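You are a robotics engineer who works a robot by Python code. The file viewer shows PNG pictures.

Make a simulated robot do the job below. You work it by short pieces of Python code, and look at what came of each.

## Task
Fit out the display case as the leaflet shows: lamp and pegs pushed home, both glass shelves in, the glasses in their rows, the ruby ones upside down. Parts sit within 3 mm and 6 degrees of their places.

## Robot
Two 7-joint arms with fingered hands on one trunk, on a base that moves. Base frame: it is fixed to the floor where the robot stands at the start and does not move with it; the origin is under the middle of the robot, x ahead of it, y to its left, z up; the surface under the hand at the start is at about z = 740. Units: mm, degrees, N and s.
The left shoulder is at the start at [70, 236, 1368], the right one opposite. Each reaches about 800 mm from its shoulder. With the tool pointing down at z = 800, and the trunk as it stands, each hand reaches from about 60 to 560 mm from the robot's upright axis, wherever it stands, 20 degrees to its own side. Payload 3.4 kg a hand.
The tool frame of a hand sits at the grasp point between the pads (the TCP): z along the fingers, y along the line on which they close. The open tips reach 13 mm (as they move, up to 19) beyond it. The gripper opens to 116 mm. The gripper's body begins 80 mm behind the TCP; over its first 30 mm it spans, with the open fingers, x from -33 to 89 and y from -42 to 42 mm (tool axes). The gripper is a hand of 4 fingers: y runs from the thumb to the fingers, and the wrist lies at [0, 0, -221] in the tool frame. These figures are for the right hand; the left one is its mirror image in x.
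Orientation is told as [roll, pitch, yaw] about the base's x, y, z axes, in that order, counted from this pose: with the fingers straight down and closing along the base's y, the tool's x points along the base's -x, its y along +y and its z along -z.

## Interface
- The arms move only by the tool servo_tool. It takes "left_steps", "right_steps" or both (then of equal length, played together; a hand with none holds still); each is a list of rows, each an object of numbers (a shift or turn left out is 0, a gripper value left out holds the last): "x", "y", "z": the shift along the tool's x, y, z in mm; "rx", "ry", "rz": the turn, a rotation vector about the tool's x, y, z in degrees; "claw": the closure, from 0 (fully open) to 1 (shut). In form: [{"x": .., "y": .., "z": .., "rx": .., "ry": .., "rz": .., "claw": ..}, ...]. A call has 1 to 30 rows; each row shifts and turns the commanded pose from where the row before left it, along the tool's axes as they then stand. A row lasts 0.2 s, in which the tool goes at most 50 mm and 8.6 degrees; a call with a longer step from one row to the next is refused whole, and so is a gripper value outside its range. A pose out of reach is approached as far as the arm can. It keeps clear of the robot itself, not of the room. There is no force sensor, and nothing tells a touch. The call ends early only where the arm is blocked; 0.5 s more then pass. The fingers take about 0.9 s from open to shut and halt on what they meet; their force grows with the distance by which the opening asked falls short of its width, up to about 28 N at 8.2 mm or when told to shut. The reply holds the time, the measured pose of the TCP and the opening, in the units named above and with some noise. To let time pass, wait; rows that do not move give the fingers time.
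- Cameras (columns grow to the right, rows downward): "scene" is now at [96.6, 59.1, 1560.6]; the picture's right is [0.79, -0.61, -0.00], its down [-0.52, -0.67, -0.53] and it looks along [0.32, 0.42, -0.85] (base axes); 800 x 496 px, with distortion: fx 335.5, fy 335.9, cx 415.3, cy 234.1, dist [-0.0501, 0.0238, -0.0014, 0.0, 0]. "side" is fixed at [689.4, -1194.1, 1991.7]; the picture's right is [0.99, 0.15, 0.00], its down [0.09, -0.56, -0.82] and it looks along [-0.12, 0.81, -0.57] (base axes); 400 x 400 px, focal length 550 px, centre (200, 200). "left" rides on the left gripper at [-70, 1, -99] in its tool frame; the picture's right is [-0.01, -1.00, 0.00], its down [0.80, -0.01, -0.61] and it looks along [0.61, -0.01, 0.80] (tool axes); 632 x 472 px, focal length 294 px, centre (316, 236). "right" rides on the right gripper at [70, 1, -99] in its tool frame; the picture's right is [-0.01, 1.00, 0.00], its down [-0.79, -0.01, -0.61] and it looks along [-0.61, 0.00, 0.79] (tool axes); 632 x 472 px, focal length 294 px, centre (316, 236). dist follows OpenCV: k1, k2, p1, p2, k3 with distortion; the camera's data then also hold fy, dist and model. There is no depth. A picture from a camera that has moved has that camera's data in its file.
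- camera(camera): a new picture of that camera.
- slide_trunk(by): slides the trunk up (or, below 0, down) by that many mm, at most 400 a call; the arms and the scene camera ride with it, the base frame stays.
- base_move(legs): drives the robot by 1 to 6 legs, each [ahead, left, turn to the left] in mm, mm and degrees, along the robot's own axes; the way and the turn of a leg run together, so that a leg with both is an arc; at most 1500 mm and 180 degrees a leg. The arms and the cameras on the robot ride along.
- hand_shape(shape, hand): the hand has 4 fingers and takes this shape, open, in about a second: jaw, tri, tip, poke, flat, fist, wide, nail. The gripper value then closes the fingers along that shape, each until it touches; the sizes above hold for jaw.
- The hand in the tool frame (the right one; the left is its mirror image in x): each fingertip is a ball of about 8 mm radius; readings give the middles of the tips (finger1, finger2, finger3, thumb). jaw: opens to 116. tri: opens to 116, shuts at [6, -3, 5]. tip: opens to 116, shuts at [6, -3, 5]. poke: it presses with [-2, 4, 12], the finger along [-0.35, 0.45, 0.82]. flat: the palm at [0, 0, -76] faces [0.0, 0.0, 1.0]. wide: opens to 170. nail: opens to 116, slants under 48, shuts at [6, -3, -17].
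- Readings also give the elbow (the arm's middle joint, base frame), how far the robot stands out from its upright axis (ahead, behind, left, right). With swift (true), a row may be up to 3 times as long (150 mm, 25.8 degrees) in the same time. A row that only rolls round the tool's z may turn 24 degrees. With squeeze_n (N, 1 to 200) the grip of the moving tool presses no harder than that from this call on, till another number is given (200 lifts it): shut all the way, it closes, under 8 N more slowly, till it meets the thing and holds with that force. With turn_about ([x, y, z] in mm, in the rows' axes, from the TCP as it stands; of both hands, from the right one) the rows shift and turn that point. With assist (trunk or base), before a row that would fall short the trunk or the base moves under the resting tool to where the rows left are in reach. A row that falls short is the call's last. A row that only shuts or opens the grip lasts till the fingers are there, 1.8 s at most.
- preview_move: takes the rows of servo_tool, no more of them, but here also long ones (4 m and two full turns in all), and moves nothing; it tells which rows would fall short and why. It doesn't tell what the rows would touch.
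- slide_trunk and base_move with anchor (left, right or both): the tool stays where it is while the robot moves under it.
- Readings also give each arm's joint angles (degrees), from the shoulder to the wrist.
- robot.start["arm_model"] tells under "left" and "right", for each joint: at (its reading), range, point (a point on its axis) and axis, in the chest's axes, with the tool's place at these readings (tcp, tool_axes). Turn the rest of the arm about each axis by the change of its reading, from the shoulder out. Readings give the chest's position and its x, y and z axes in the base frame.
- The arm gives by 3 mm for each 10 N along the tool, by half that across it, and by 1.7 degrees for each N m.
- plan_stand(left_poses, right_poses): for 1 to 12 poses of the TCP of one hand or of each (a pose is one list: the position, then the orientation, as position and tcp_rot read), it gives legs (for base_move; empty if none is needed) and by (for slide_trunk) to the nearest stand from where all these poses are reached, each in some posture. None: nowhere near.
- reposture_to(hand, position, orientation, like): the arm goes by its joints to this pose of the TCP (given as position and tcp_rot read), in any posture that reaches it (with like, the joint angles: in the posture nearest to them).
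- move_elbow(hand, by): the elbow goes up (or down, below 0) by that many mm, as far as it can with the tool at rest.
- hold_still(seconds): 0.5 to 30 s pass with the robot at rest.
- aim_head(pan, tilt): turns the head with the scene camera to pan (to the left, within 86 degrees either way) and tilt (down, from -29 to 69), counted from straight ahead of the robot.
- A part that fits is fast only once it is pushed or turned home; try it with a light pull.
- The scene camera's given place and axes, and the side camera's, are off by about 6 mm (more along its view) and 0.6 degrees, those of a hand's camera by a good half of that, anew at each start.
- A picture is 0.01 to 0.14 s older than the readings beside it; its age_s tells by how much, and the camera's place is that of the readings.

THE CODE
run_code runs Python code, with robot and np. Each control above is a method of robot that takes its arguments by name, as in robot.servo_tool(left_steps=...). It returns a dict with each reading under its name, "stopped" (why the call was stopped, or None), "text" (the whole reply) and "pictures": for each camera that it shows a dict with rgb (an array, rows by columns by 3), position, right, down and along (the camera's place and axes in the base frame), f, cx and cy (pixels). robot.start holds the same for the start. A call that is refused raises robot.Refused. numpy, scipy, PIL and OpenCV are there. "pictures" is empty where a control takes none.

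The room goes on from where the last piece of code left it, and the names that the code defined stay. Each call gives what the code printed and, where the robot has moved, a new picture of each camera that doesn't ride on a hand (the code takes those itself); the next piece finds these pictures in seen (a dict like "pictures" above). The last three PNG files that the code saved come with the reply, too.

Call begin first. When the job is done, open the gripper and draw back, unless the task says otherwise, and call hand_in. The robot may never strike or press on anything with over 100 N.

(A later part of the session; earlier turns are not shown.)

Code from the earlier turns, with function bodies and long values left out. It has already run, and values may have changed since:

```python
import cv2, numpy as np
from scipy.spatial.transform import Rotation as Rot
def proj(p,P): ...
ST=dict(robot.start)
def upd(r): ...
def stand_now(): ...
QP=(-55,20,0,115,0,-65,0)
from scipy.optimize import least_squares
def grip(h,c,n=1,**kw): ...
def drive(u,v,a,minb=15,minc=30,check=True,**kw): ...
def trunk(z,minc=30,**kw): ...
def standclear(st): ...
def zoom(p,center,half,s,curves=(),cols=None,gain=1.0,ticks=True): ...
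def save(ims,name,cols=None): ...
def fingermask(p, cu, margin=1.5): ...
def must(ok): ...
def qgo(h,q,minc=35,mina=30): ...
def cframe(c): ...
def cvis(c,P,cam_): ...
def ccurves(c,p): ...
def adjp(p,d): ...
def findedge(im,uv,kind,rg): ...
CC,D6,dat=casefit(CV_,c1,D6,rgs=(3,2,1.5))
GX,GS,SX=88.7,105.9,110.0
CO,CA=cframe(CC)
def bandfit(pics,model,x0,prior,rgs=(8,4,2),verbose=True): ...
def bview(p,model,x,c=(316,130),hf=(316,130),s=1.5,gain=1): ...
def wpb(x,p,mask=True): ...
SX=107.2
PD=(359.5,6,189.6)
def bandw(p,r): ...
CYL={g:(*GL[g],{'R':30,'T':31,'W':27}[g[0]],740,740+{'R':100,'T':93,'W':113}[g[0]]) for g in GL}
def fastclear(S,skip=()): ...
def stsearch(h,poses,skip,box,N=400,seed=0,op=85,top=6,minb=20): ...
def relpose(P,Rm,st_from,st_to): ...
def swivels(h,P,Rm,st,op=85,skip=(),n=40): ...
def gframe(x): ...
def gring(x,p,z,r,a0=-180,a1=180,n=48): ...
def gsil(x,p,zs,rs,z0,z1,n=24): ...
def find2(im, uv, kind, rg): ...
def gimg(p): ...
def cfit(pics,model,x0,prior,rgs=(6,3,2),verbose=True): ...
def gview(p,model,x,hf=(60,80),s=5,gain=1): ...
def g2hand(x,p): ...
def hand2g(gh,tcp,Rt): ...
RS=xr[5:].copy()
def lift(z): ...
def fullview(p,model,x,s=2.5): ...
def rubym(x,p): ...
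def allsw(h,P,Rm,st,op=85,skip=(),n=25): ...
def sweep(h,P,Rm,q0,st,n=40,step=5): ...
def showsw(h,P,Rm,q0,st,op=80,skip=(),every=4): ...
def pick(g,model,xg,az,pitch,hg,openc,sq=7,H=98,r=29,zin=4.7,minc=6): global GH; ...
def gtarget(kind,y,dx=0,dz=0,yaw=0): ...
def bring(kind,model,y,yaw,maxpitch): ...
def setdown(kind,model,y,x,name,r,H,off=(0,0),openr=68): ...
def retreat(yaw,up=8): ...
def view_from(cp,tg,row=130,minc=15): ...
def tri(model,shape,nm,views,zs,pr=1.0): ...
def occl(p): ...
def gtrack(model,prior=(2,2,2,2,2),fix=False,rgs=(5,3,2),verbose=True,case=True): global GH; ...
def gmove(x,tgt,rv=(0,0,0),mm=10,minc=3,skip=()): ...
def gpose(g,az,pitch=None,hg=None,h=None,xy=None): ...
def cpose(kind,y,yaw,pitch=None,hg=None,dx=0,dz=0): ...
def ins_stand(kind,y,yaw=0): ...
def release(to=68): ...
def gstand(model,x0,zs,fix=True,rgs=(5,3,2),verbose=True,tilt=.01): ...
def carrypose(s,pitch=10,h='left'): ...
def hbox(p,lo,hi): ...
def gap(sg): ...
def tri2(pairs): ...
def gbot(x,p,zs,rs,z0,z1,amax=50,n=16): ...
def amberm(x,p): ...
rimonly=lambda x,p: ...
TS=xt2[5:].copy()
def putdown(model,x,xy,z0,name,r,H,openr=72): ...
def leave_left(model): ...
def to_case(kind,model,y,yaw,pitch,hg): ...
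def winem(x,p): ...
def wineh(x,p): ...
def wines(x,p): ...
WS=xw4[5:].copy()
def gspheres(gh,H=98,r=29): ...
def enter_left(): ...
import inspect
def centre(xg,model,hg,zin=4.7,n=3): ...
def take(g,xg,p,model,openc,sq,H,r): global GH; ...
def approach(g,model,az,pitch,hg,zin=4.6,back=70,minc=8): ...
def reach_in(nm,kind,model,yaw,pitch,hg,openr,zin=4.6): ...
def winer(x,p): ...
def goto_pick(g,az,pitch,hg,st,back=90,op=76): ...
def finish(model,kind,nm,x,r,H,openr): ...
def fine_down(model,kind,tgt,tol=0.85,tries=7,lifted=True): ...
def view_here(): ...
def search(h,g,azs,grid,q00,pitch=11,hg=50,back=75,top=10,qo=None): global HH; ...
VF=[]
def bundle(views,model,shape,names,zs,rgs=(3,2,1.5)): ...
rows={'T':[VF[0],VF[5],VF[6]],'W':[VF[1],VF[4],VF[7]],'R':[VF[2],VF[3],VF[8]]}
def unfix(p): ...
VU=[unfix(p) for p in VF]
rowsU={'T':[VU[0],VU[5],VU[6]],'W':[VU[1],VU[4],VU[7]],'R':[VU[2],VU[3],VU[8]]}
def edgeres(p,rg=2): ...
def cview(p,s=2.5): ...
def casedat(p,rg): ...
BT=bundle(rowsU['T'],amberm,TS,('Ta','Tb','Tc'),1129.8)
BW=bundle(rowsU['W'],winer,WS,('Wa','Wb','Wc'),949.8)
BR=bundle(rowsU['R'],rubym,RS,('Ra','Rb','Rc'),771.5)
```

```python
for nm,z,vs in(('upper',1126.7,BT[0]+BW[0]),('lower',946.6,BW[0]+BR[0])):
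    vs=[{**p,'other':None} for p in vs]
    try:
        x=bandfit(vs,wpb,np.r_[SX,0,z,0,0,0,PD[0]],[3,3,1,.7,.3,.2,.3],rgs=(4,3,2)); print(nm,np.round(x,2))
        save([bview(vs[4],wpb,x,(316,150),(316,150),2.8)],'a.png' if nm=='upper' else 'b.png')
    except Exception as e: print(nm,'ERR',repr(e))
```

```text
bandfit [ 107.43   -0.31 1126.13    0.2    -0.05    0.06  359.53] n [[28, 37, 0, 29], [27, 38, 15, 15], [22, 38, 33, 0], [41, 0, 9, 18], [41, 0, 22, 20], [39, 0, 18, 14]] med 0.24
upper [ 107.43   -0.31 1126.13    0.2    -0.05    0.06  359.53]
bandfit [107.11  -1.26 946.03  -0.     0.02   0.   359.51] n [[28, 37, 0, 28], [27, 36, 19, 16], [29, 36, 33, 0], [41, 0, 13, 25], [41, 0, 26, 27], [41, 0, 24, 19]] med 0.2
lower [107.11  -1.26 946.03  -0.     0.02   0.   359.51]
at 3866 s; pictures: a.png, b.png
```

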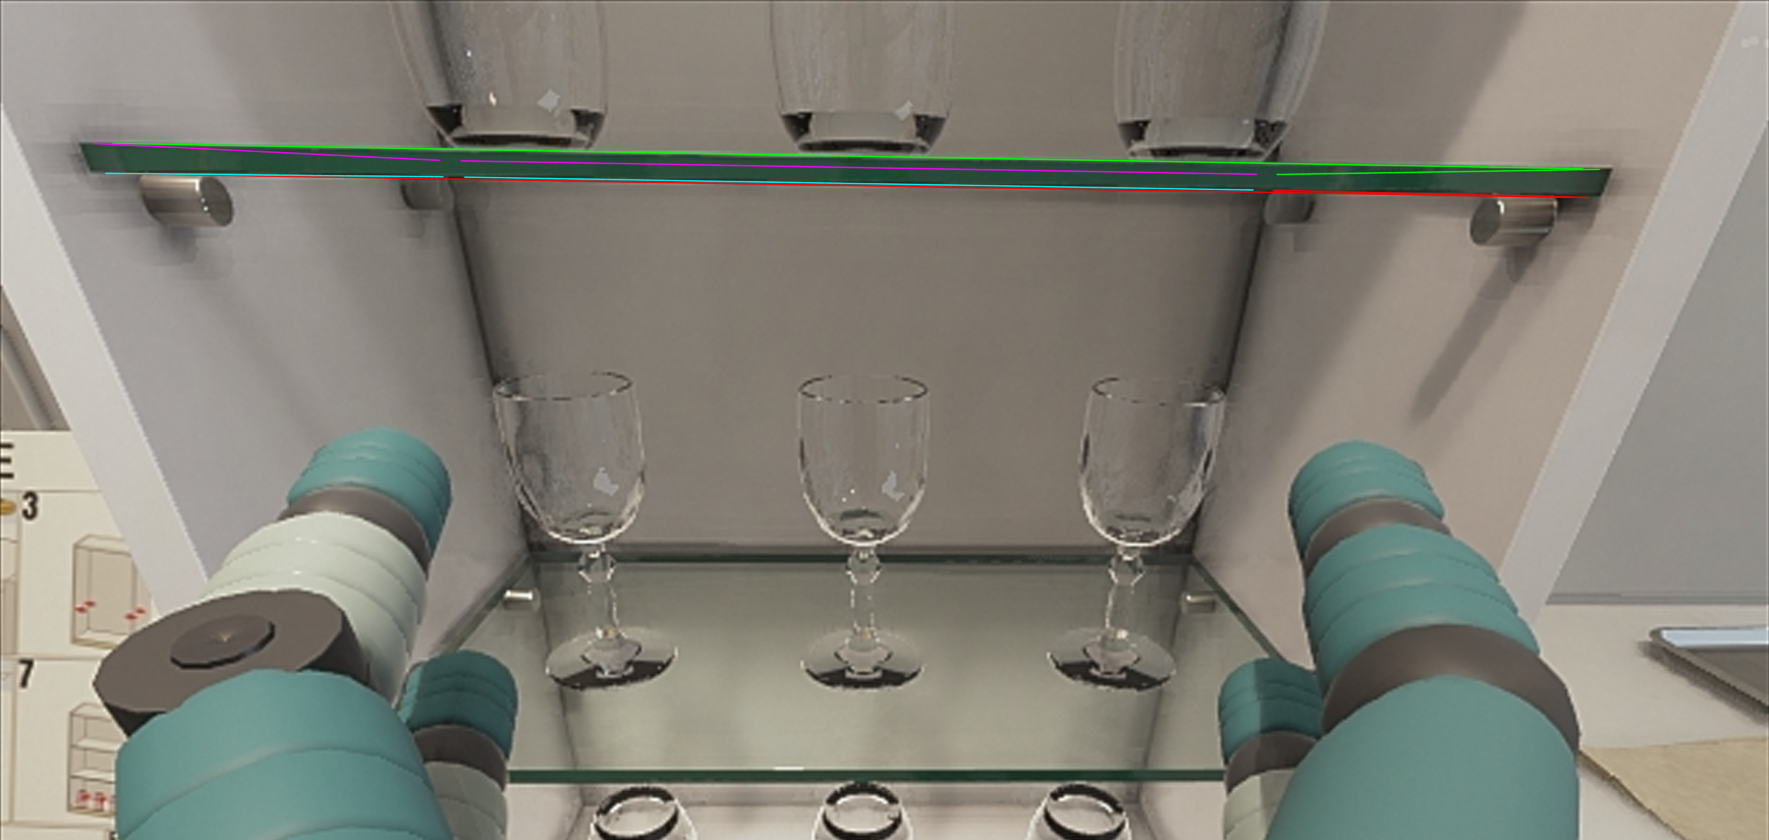

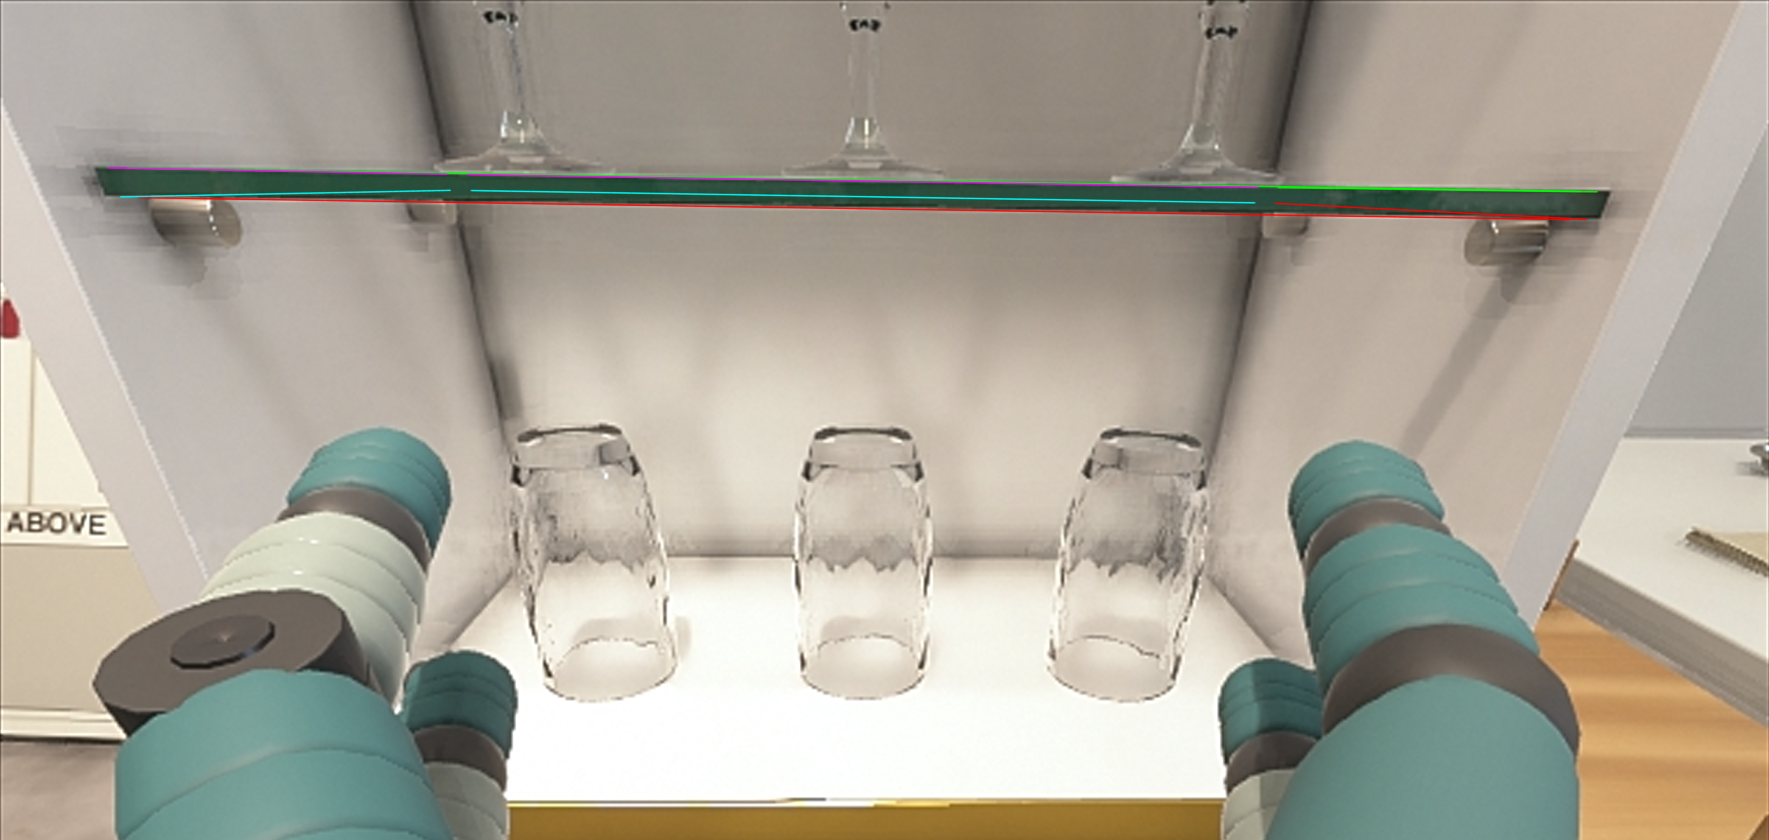

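```python
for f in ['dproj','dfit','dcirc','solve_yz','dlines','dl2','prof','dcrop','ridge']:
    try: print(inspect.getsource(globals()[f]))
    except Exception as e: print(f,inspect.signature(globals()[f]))
big=[(k,v.shape) for k,v in globals().items() if isinstance(v,np.ndarray) and v.ndim>=2 and v.shape[0]>200 and v.shape[1]>200]
print(big)
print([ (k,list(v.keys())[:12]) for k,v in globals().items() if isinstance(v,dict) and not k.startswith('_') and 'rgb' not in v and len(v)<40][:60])
```

```text
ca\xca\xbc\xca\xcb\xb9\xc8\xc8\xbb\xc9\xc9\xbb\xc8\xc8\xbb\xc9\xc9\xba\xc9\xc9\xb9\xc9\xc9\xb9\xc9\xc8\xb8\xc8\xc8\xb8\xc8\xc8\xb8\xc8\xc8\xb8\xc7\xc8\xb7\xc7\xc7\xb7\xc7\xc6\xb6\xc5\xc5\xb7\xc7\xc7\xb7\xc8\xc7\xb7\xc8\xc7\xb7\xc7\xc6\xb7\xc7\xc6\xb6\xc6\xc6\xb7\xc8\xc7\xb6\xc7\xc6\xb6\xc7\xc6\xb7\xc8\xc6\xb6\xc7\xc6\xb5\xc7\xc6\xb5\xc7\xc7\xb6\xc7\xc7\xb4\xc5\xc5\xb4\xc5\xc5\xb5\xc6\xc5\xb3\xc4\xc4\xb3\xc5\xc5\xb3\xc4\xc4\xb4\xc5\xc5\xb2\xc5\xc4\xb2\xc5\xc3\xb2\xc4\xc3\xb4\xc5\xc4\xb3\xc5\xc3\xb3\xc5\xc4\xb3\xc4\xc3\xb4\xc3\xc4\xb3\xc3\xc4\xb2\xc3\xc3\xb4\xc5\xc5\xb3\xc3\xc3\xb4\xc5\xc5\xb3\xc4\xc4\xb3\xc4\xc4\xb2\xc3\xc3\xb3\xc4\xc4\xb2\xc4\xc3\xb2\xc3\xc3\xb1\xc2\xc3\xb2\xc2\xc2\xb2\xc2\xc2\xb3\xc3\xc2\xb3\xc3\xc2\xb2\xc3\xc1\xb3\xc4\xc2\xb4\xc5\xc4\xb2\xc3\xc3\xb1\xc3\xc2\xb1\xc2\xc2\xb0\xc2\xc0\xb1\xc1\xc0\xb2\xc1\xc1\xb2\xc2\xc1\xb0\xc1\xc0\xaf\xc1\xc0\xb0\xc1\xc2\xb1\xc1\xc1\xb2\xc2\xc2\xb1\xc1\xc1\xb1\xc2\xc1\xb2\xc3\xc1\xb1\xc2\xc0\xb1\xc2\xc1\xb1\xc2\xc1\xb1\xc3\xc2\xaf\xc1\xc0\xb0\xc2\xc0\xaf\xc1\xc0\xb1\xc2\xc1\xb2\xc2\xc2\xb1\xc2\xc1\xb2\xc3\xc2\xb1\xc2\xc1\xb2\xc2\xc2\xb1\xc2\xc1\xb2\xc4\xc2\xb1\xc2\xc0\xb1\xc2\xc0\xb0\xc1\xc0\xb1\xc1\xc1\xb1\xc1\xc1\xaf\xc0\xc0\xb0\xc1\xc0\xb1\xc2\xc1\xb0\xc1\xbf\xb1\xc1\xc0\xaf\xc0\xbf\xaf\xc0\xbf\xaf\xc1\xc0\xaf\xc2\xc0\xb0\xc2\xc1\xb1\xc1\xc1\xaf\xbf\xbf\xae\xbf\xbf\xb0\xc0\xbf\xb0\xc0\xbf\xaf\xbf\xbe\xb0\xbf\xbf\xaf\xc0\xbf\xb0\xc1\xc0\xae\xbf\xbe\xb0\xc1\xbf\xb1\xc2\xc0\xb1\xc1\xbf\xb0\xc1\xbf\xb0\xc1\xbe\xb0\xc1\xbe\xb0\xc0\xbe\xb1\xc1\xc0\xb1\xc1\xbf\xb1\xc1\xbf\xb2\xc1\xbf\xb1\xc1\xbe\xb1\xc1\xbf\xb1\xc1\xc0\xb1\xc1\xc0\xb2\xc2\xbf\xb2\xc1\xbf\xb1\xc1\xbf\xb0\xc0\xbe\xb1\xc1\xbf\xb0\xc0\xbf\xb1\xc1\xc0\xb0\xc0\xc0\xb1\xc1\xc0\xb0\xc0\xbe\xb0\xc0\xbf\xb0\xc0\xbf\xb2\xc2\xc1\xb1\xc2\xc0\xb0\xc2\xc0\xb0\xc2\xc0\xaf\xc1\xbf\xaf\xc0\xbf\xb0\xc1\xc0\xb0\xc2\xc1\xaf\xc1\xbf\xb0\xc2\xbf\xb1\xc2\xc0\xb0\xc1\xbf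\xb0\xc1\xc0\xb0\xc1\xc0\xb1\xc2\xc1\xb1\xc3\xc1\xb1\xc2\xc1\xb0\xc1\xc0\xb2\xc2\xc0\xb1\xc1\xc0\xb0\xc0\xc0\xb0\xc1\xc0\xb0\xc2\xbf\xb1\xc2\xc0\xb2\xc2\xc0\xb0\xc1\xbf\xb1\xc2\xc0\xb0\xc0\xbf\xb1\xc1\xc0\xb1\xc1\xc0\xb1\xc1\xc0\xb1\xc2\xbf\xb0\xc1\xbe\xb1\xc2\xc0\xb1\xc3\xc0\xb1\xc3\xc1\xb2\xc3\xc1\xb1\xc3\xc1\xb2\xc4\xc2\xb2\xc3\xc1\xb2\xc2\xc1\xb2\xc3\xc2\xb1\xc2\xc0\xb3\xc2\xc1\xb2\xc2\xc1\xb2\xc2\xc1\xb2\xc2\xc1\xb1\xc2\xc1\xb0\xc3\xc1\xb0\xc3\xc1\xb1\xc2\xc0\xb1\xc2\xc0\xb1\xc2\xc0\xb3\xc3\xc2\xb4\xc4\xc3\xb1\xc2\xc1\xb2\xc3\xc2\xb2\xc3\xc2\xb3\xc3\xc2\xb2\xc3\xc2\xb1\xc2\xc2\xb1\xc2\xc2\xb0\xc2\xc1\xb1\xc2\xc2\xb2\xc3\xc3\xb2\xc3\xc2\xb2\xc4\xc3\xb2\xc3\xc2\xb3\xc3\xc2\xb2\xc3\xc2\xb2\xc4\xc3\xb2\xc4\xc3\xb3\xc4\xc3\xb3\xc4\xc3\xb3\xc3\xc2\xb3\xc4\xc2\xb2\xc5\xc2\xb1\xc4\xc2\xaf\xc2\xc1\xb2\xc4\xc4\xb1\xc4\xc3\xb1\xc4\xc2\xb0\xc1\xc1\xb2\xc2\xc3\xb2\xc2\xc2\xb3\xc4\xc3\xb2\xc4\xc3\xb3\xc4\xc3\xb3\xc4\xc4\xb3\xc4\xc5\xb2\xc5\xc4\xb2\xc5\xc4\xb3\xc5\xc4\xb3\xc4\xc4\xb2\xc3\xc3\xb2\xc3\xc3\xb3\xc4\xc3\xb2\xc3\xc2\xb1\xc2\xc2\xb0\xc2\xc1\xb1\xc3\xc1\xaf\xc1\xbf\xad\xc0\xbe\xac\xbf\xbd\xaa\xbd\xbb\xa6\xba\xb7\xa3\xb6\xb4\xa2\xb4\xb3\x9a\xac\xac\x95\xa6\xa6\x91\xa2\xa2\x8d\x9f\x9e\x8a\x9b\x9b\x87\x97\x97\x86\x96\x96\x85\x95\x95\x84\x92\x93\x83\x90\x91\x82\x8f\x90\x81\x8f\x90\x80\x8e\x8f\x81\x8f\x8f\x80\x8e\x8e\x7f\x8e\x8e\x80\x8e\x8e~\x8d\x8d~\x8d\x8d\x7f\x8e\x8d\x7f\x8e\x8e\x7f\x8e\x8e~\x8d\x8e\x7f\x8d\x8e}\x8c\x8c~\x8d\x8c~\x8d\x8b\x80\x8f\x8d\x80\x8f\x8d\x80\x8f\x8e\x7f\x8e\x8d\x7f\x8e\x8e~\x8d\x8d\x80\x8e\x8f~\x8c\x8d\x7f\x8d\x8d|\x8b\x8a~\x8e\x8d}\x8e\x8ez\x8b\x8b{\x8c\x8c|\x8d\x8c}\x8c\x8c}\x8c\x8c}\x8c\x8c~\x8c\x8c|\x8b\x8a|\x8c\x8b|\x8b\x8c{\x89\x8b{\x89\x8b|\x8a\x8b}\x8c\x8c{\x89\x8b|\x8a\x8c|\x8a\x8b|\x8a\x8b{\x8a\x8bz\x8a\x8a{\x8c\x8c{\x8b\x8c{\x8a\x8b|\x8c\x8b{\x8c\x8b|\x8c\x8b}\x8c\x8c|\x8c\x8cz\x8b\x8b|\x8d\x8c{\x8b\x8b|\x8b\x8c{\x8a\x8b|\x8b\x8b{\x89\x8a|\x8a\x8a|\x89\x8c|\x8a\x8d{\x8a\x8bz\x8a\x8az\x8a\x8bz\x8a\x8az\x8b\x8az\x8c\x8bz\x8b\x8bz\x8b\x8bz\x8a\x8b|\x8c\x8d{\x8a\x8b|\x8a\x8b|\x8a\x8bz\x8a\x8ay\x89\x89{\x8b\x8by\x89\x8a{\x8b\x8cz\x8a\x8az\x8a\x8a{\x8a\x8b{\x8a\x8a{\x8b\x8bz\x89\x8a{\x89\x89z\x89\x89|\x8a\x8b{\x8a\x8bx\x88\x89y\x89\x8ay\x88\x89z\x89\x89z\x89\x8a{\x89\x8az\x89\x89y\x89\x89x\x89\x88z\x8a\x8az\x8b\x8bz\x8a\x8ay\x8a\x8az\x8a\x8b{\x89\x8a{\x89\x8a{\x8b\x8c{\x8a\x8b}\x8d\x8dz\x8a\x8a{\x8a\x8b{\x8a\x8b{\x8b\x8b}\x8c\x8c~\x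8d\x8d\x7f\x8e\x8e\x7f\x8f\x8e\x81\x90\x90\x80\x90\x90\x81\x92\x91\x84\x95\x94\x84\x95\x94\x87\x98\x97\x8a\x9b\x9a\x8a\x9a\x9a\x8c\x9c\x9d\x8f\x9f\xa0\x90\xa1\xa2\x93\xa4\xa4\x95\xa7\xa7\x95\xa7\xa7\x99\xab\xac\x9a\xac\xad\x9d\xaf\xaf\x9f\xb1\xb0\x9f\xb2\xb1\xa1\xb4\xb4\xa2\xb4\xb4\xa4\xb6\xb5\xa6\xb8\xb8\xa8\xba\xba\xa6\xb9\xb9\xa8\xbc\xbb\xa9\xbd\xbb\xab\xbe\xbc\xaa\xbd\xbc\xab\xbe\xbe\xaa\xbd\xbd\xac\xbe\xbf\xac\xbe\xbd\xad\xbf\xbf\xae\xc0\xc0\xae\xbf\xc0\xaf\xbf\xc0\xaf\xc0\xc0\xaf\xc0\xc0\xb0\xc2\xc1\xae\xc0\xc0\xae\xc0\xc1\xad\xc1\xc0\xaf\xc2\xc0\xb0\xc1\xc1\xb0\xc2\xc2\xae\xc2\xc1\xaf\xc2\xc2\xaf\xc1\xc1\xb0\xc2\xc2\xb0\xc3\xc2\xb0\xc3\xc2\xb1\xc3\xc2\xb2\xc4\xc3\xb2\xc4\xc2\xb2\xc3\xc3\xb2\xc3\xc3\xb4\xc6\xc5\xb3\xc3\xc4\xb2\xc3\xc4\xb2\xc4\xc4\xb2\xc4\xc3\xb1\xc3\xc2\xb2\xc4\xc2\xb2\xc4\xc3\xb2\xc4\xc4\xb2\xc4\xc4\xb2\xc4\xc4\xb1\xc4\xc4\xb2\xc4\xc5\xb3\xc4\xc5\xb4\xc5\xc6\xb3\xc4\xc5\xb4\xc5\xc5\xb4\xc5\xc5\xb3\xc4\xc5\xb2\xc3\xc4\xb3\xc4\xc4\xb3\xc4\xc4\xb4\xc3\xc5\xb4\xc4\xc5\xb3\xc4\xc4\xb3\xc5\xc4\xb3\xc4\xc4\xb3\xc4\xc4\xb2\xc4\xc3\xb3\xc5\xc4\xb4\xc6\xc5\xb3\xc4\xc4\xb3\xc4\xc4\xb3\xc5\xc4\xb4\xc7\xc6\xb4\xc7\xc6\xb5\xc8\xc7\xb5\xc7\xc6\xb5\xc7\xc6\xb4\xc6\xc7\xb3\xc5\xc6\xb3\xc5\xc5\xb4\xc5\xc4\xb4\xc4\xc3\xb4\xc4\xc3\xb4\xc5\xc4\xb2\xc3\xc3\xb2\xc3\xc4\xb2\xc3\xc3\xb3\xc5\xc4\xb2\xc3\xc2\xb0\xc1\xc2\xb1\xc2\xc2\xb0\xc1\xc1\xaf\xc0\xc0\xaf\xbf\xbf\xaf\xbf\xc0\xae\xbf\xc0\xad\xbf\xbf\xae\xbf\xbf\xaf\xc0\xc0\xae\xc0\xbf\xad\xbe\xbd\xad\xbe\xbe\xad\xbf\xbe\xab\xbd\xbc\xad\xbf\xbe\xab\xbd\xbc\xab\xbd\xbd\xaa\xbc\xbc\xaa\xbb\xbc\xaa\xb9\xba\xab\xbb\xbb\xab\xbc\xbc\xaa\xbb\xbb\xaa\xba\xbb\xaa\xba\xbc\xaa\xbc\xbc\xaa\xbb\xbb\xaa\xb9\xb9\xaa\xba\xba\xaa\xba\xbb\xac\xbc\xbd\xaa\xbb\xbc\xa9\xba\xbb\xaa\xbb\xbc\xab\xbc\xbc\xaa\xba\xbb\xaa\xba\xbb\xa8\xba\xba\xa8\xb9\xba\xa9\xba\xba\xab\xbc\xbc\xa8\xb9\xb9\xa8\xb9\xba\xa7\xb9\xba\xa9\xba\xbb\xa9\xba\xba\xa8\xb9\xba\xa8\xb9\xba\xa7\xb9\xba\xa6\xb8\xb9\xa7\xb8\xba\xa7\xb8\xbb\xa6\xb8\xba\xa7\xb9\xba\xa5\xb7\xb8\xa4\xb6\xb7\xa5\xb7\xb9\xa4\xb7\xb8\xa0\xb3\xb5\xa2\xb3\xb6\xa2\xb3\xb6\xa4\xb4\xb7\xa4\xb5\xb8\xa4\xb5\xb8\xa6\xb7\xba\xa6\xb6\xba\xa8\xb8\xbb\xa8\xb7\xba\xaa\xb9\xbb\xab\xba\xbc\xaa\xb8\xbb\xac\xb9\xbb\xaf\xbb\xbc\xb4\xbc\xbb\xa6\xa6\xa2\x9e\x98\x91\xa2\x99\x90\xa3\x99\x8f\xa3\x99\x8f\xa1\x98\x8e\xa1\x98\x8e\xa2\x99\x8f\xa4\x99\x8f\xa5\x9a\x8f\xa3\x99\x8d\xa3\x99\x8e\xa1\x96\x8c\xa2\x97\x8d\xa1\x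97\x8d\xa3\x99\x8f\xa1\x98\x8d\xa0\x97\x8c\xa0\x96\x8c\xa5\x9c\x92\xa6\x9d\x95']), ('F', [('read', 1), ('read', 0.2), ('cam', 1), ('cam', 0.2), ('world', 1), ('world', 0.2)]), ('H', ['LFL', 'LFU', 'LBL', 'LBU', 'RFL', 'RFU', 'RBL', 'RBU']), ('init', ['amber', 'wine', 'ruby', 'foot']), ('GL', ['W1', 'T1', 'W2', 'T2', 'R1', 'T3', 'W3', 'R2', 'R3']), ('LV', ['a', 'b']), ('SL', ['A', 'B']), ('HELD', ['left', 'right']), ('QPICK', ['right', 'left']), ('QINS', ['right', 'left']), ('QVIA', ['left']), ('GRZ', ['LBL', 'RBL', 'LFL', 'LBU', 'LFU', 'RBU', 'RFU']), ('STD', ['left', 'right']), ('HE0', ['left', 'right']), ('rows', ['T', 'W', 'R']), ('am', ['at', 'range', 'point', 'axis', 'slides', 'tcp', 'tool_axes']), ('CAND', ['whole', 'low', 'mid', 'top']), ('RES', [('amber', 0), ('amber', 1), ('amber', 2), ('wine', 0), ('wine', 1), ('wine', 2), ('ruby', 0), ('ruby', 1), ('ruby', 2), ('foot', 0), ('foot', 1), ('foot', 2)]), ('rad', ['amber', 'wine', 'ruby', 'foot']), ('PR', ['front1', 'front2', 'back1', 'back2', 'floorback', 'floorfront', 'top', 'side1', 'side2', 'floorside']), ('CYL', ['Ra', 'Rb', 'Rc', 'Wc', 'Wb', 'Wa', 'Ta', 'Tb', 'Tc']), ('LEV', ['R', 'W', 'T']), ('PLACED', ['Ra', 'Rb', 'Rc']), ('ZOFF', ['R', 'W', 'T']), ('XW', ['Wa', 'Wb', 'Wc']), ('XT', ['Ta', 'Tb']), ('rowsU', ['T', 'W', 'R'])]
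at 3866 s; pictures: none, as the robot has not moved
```

```python
must(trunk(1400,minc=25)); must(drive(-480,120,-22)); must(drive(-480,94,0))
must(qgo('left',QP)); grip('left',0,2); grip('right',0,2)
upd(robot.aim_head(pan=0,tilt=25)); upd(robot.hold_still(seconds=5))
a=robot.start['pictures']['side']['rgb']; b=robot.camera(camera='side')['pictures']['side']['rgb']
sc=robot.camera(camera='scene')['pictures']['scene']['rgb']
save([cv2.resize(i,None,fx=2.3,fy=2.3,interpolation=cv2.INTER_CUBIC) for i in (a,b)],'a.png')
save([cv2.resize(sc[110:420,200:620],None,fx=4,fy=4,interpolation=cv2.INTER_CUBIC)],'b.png')
print(ST['left_opening'],ST['right_opening'],stand_now(),standclear(stand_now()))
```

```text
chest 1398.4
base [-479.99  115.75  -22.  ]
base [-482.51   97.65    0.5 ]
  q [-46.  18.   1. 114.  -1. -53.  21.] f 0.8
  q [-56.  20.   0. 115.   0. -65.   0.] f 1
115.6 115.0 (np.float64(-482.5097968752496), np.float64(97.65483049703869), np.float64(0.5), 1396.9) ((523, 'counter'), (571.6, 'table', 3))
at 3887 s; pictures: scene, side, a.png, b.png
```

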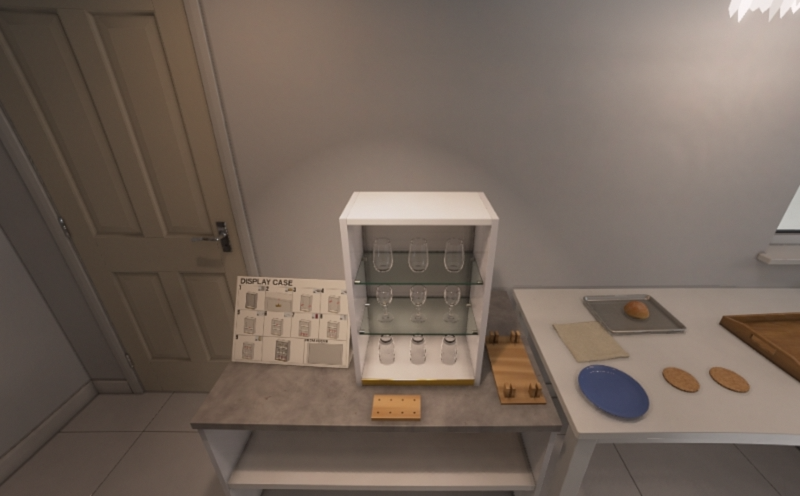

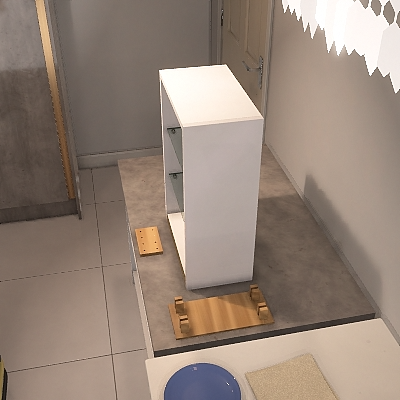

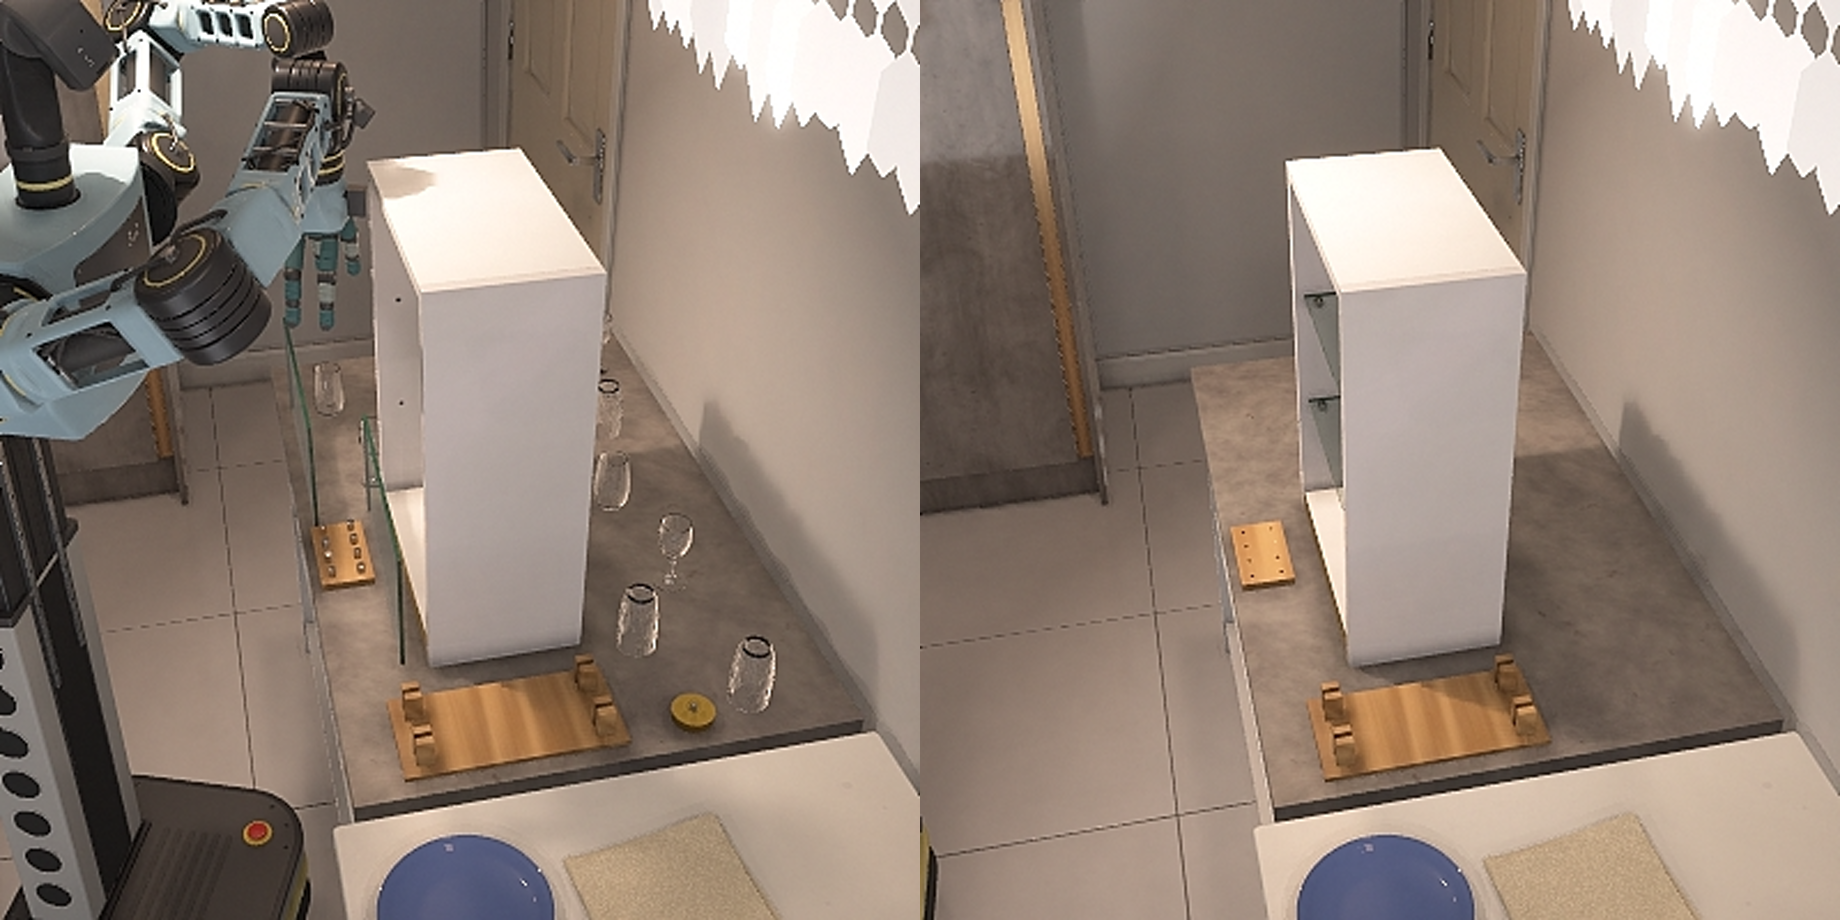

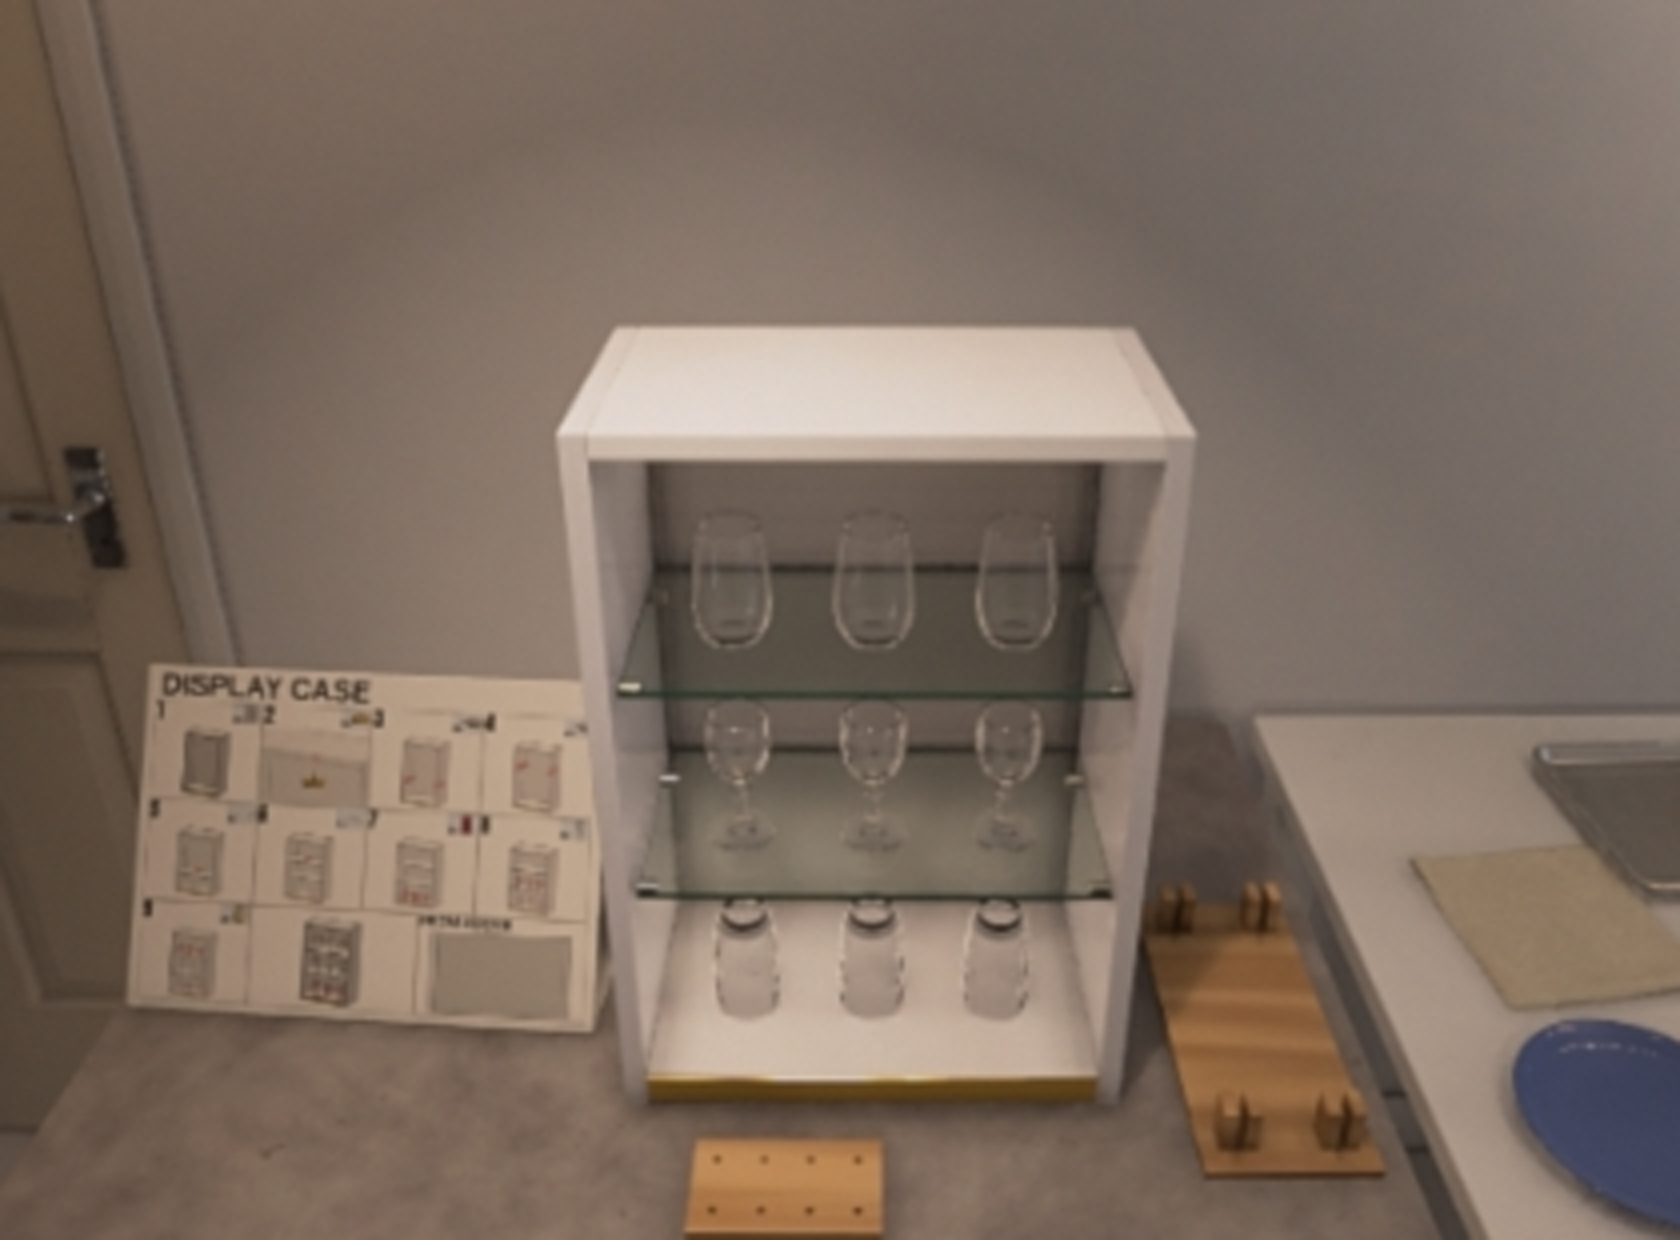

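Request:
hand_in()

```text
Handed in.
```

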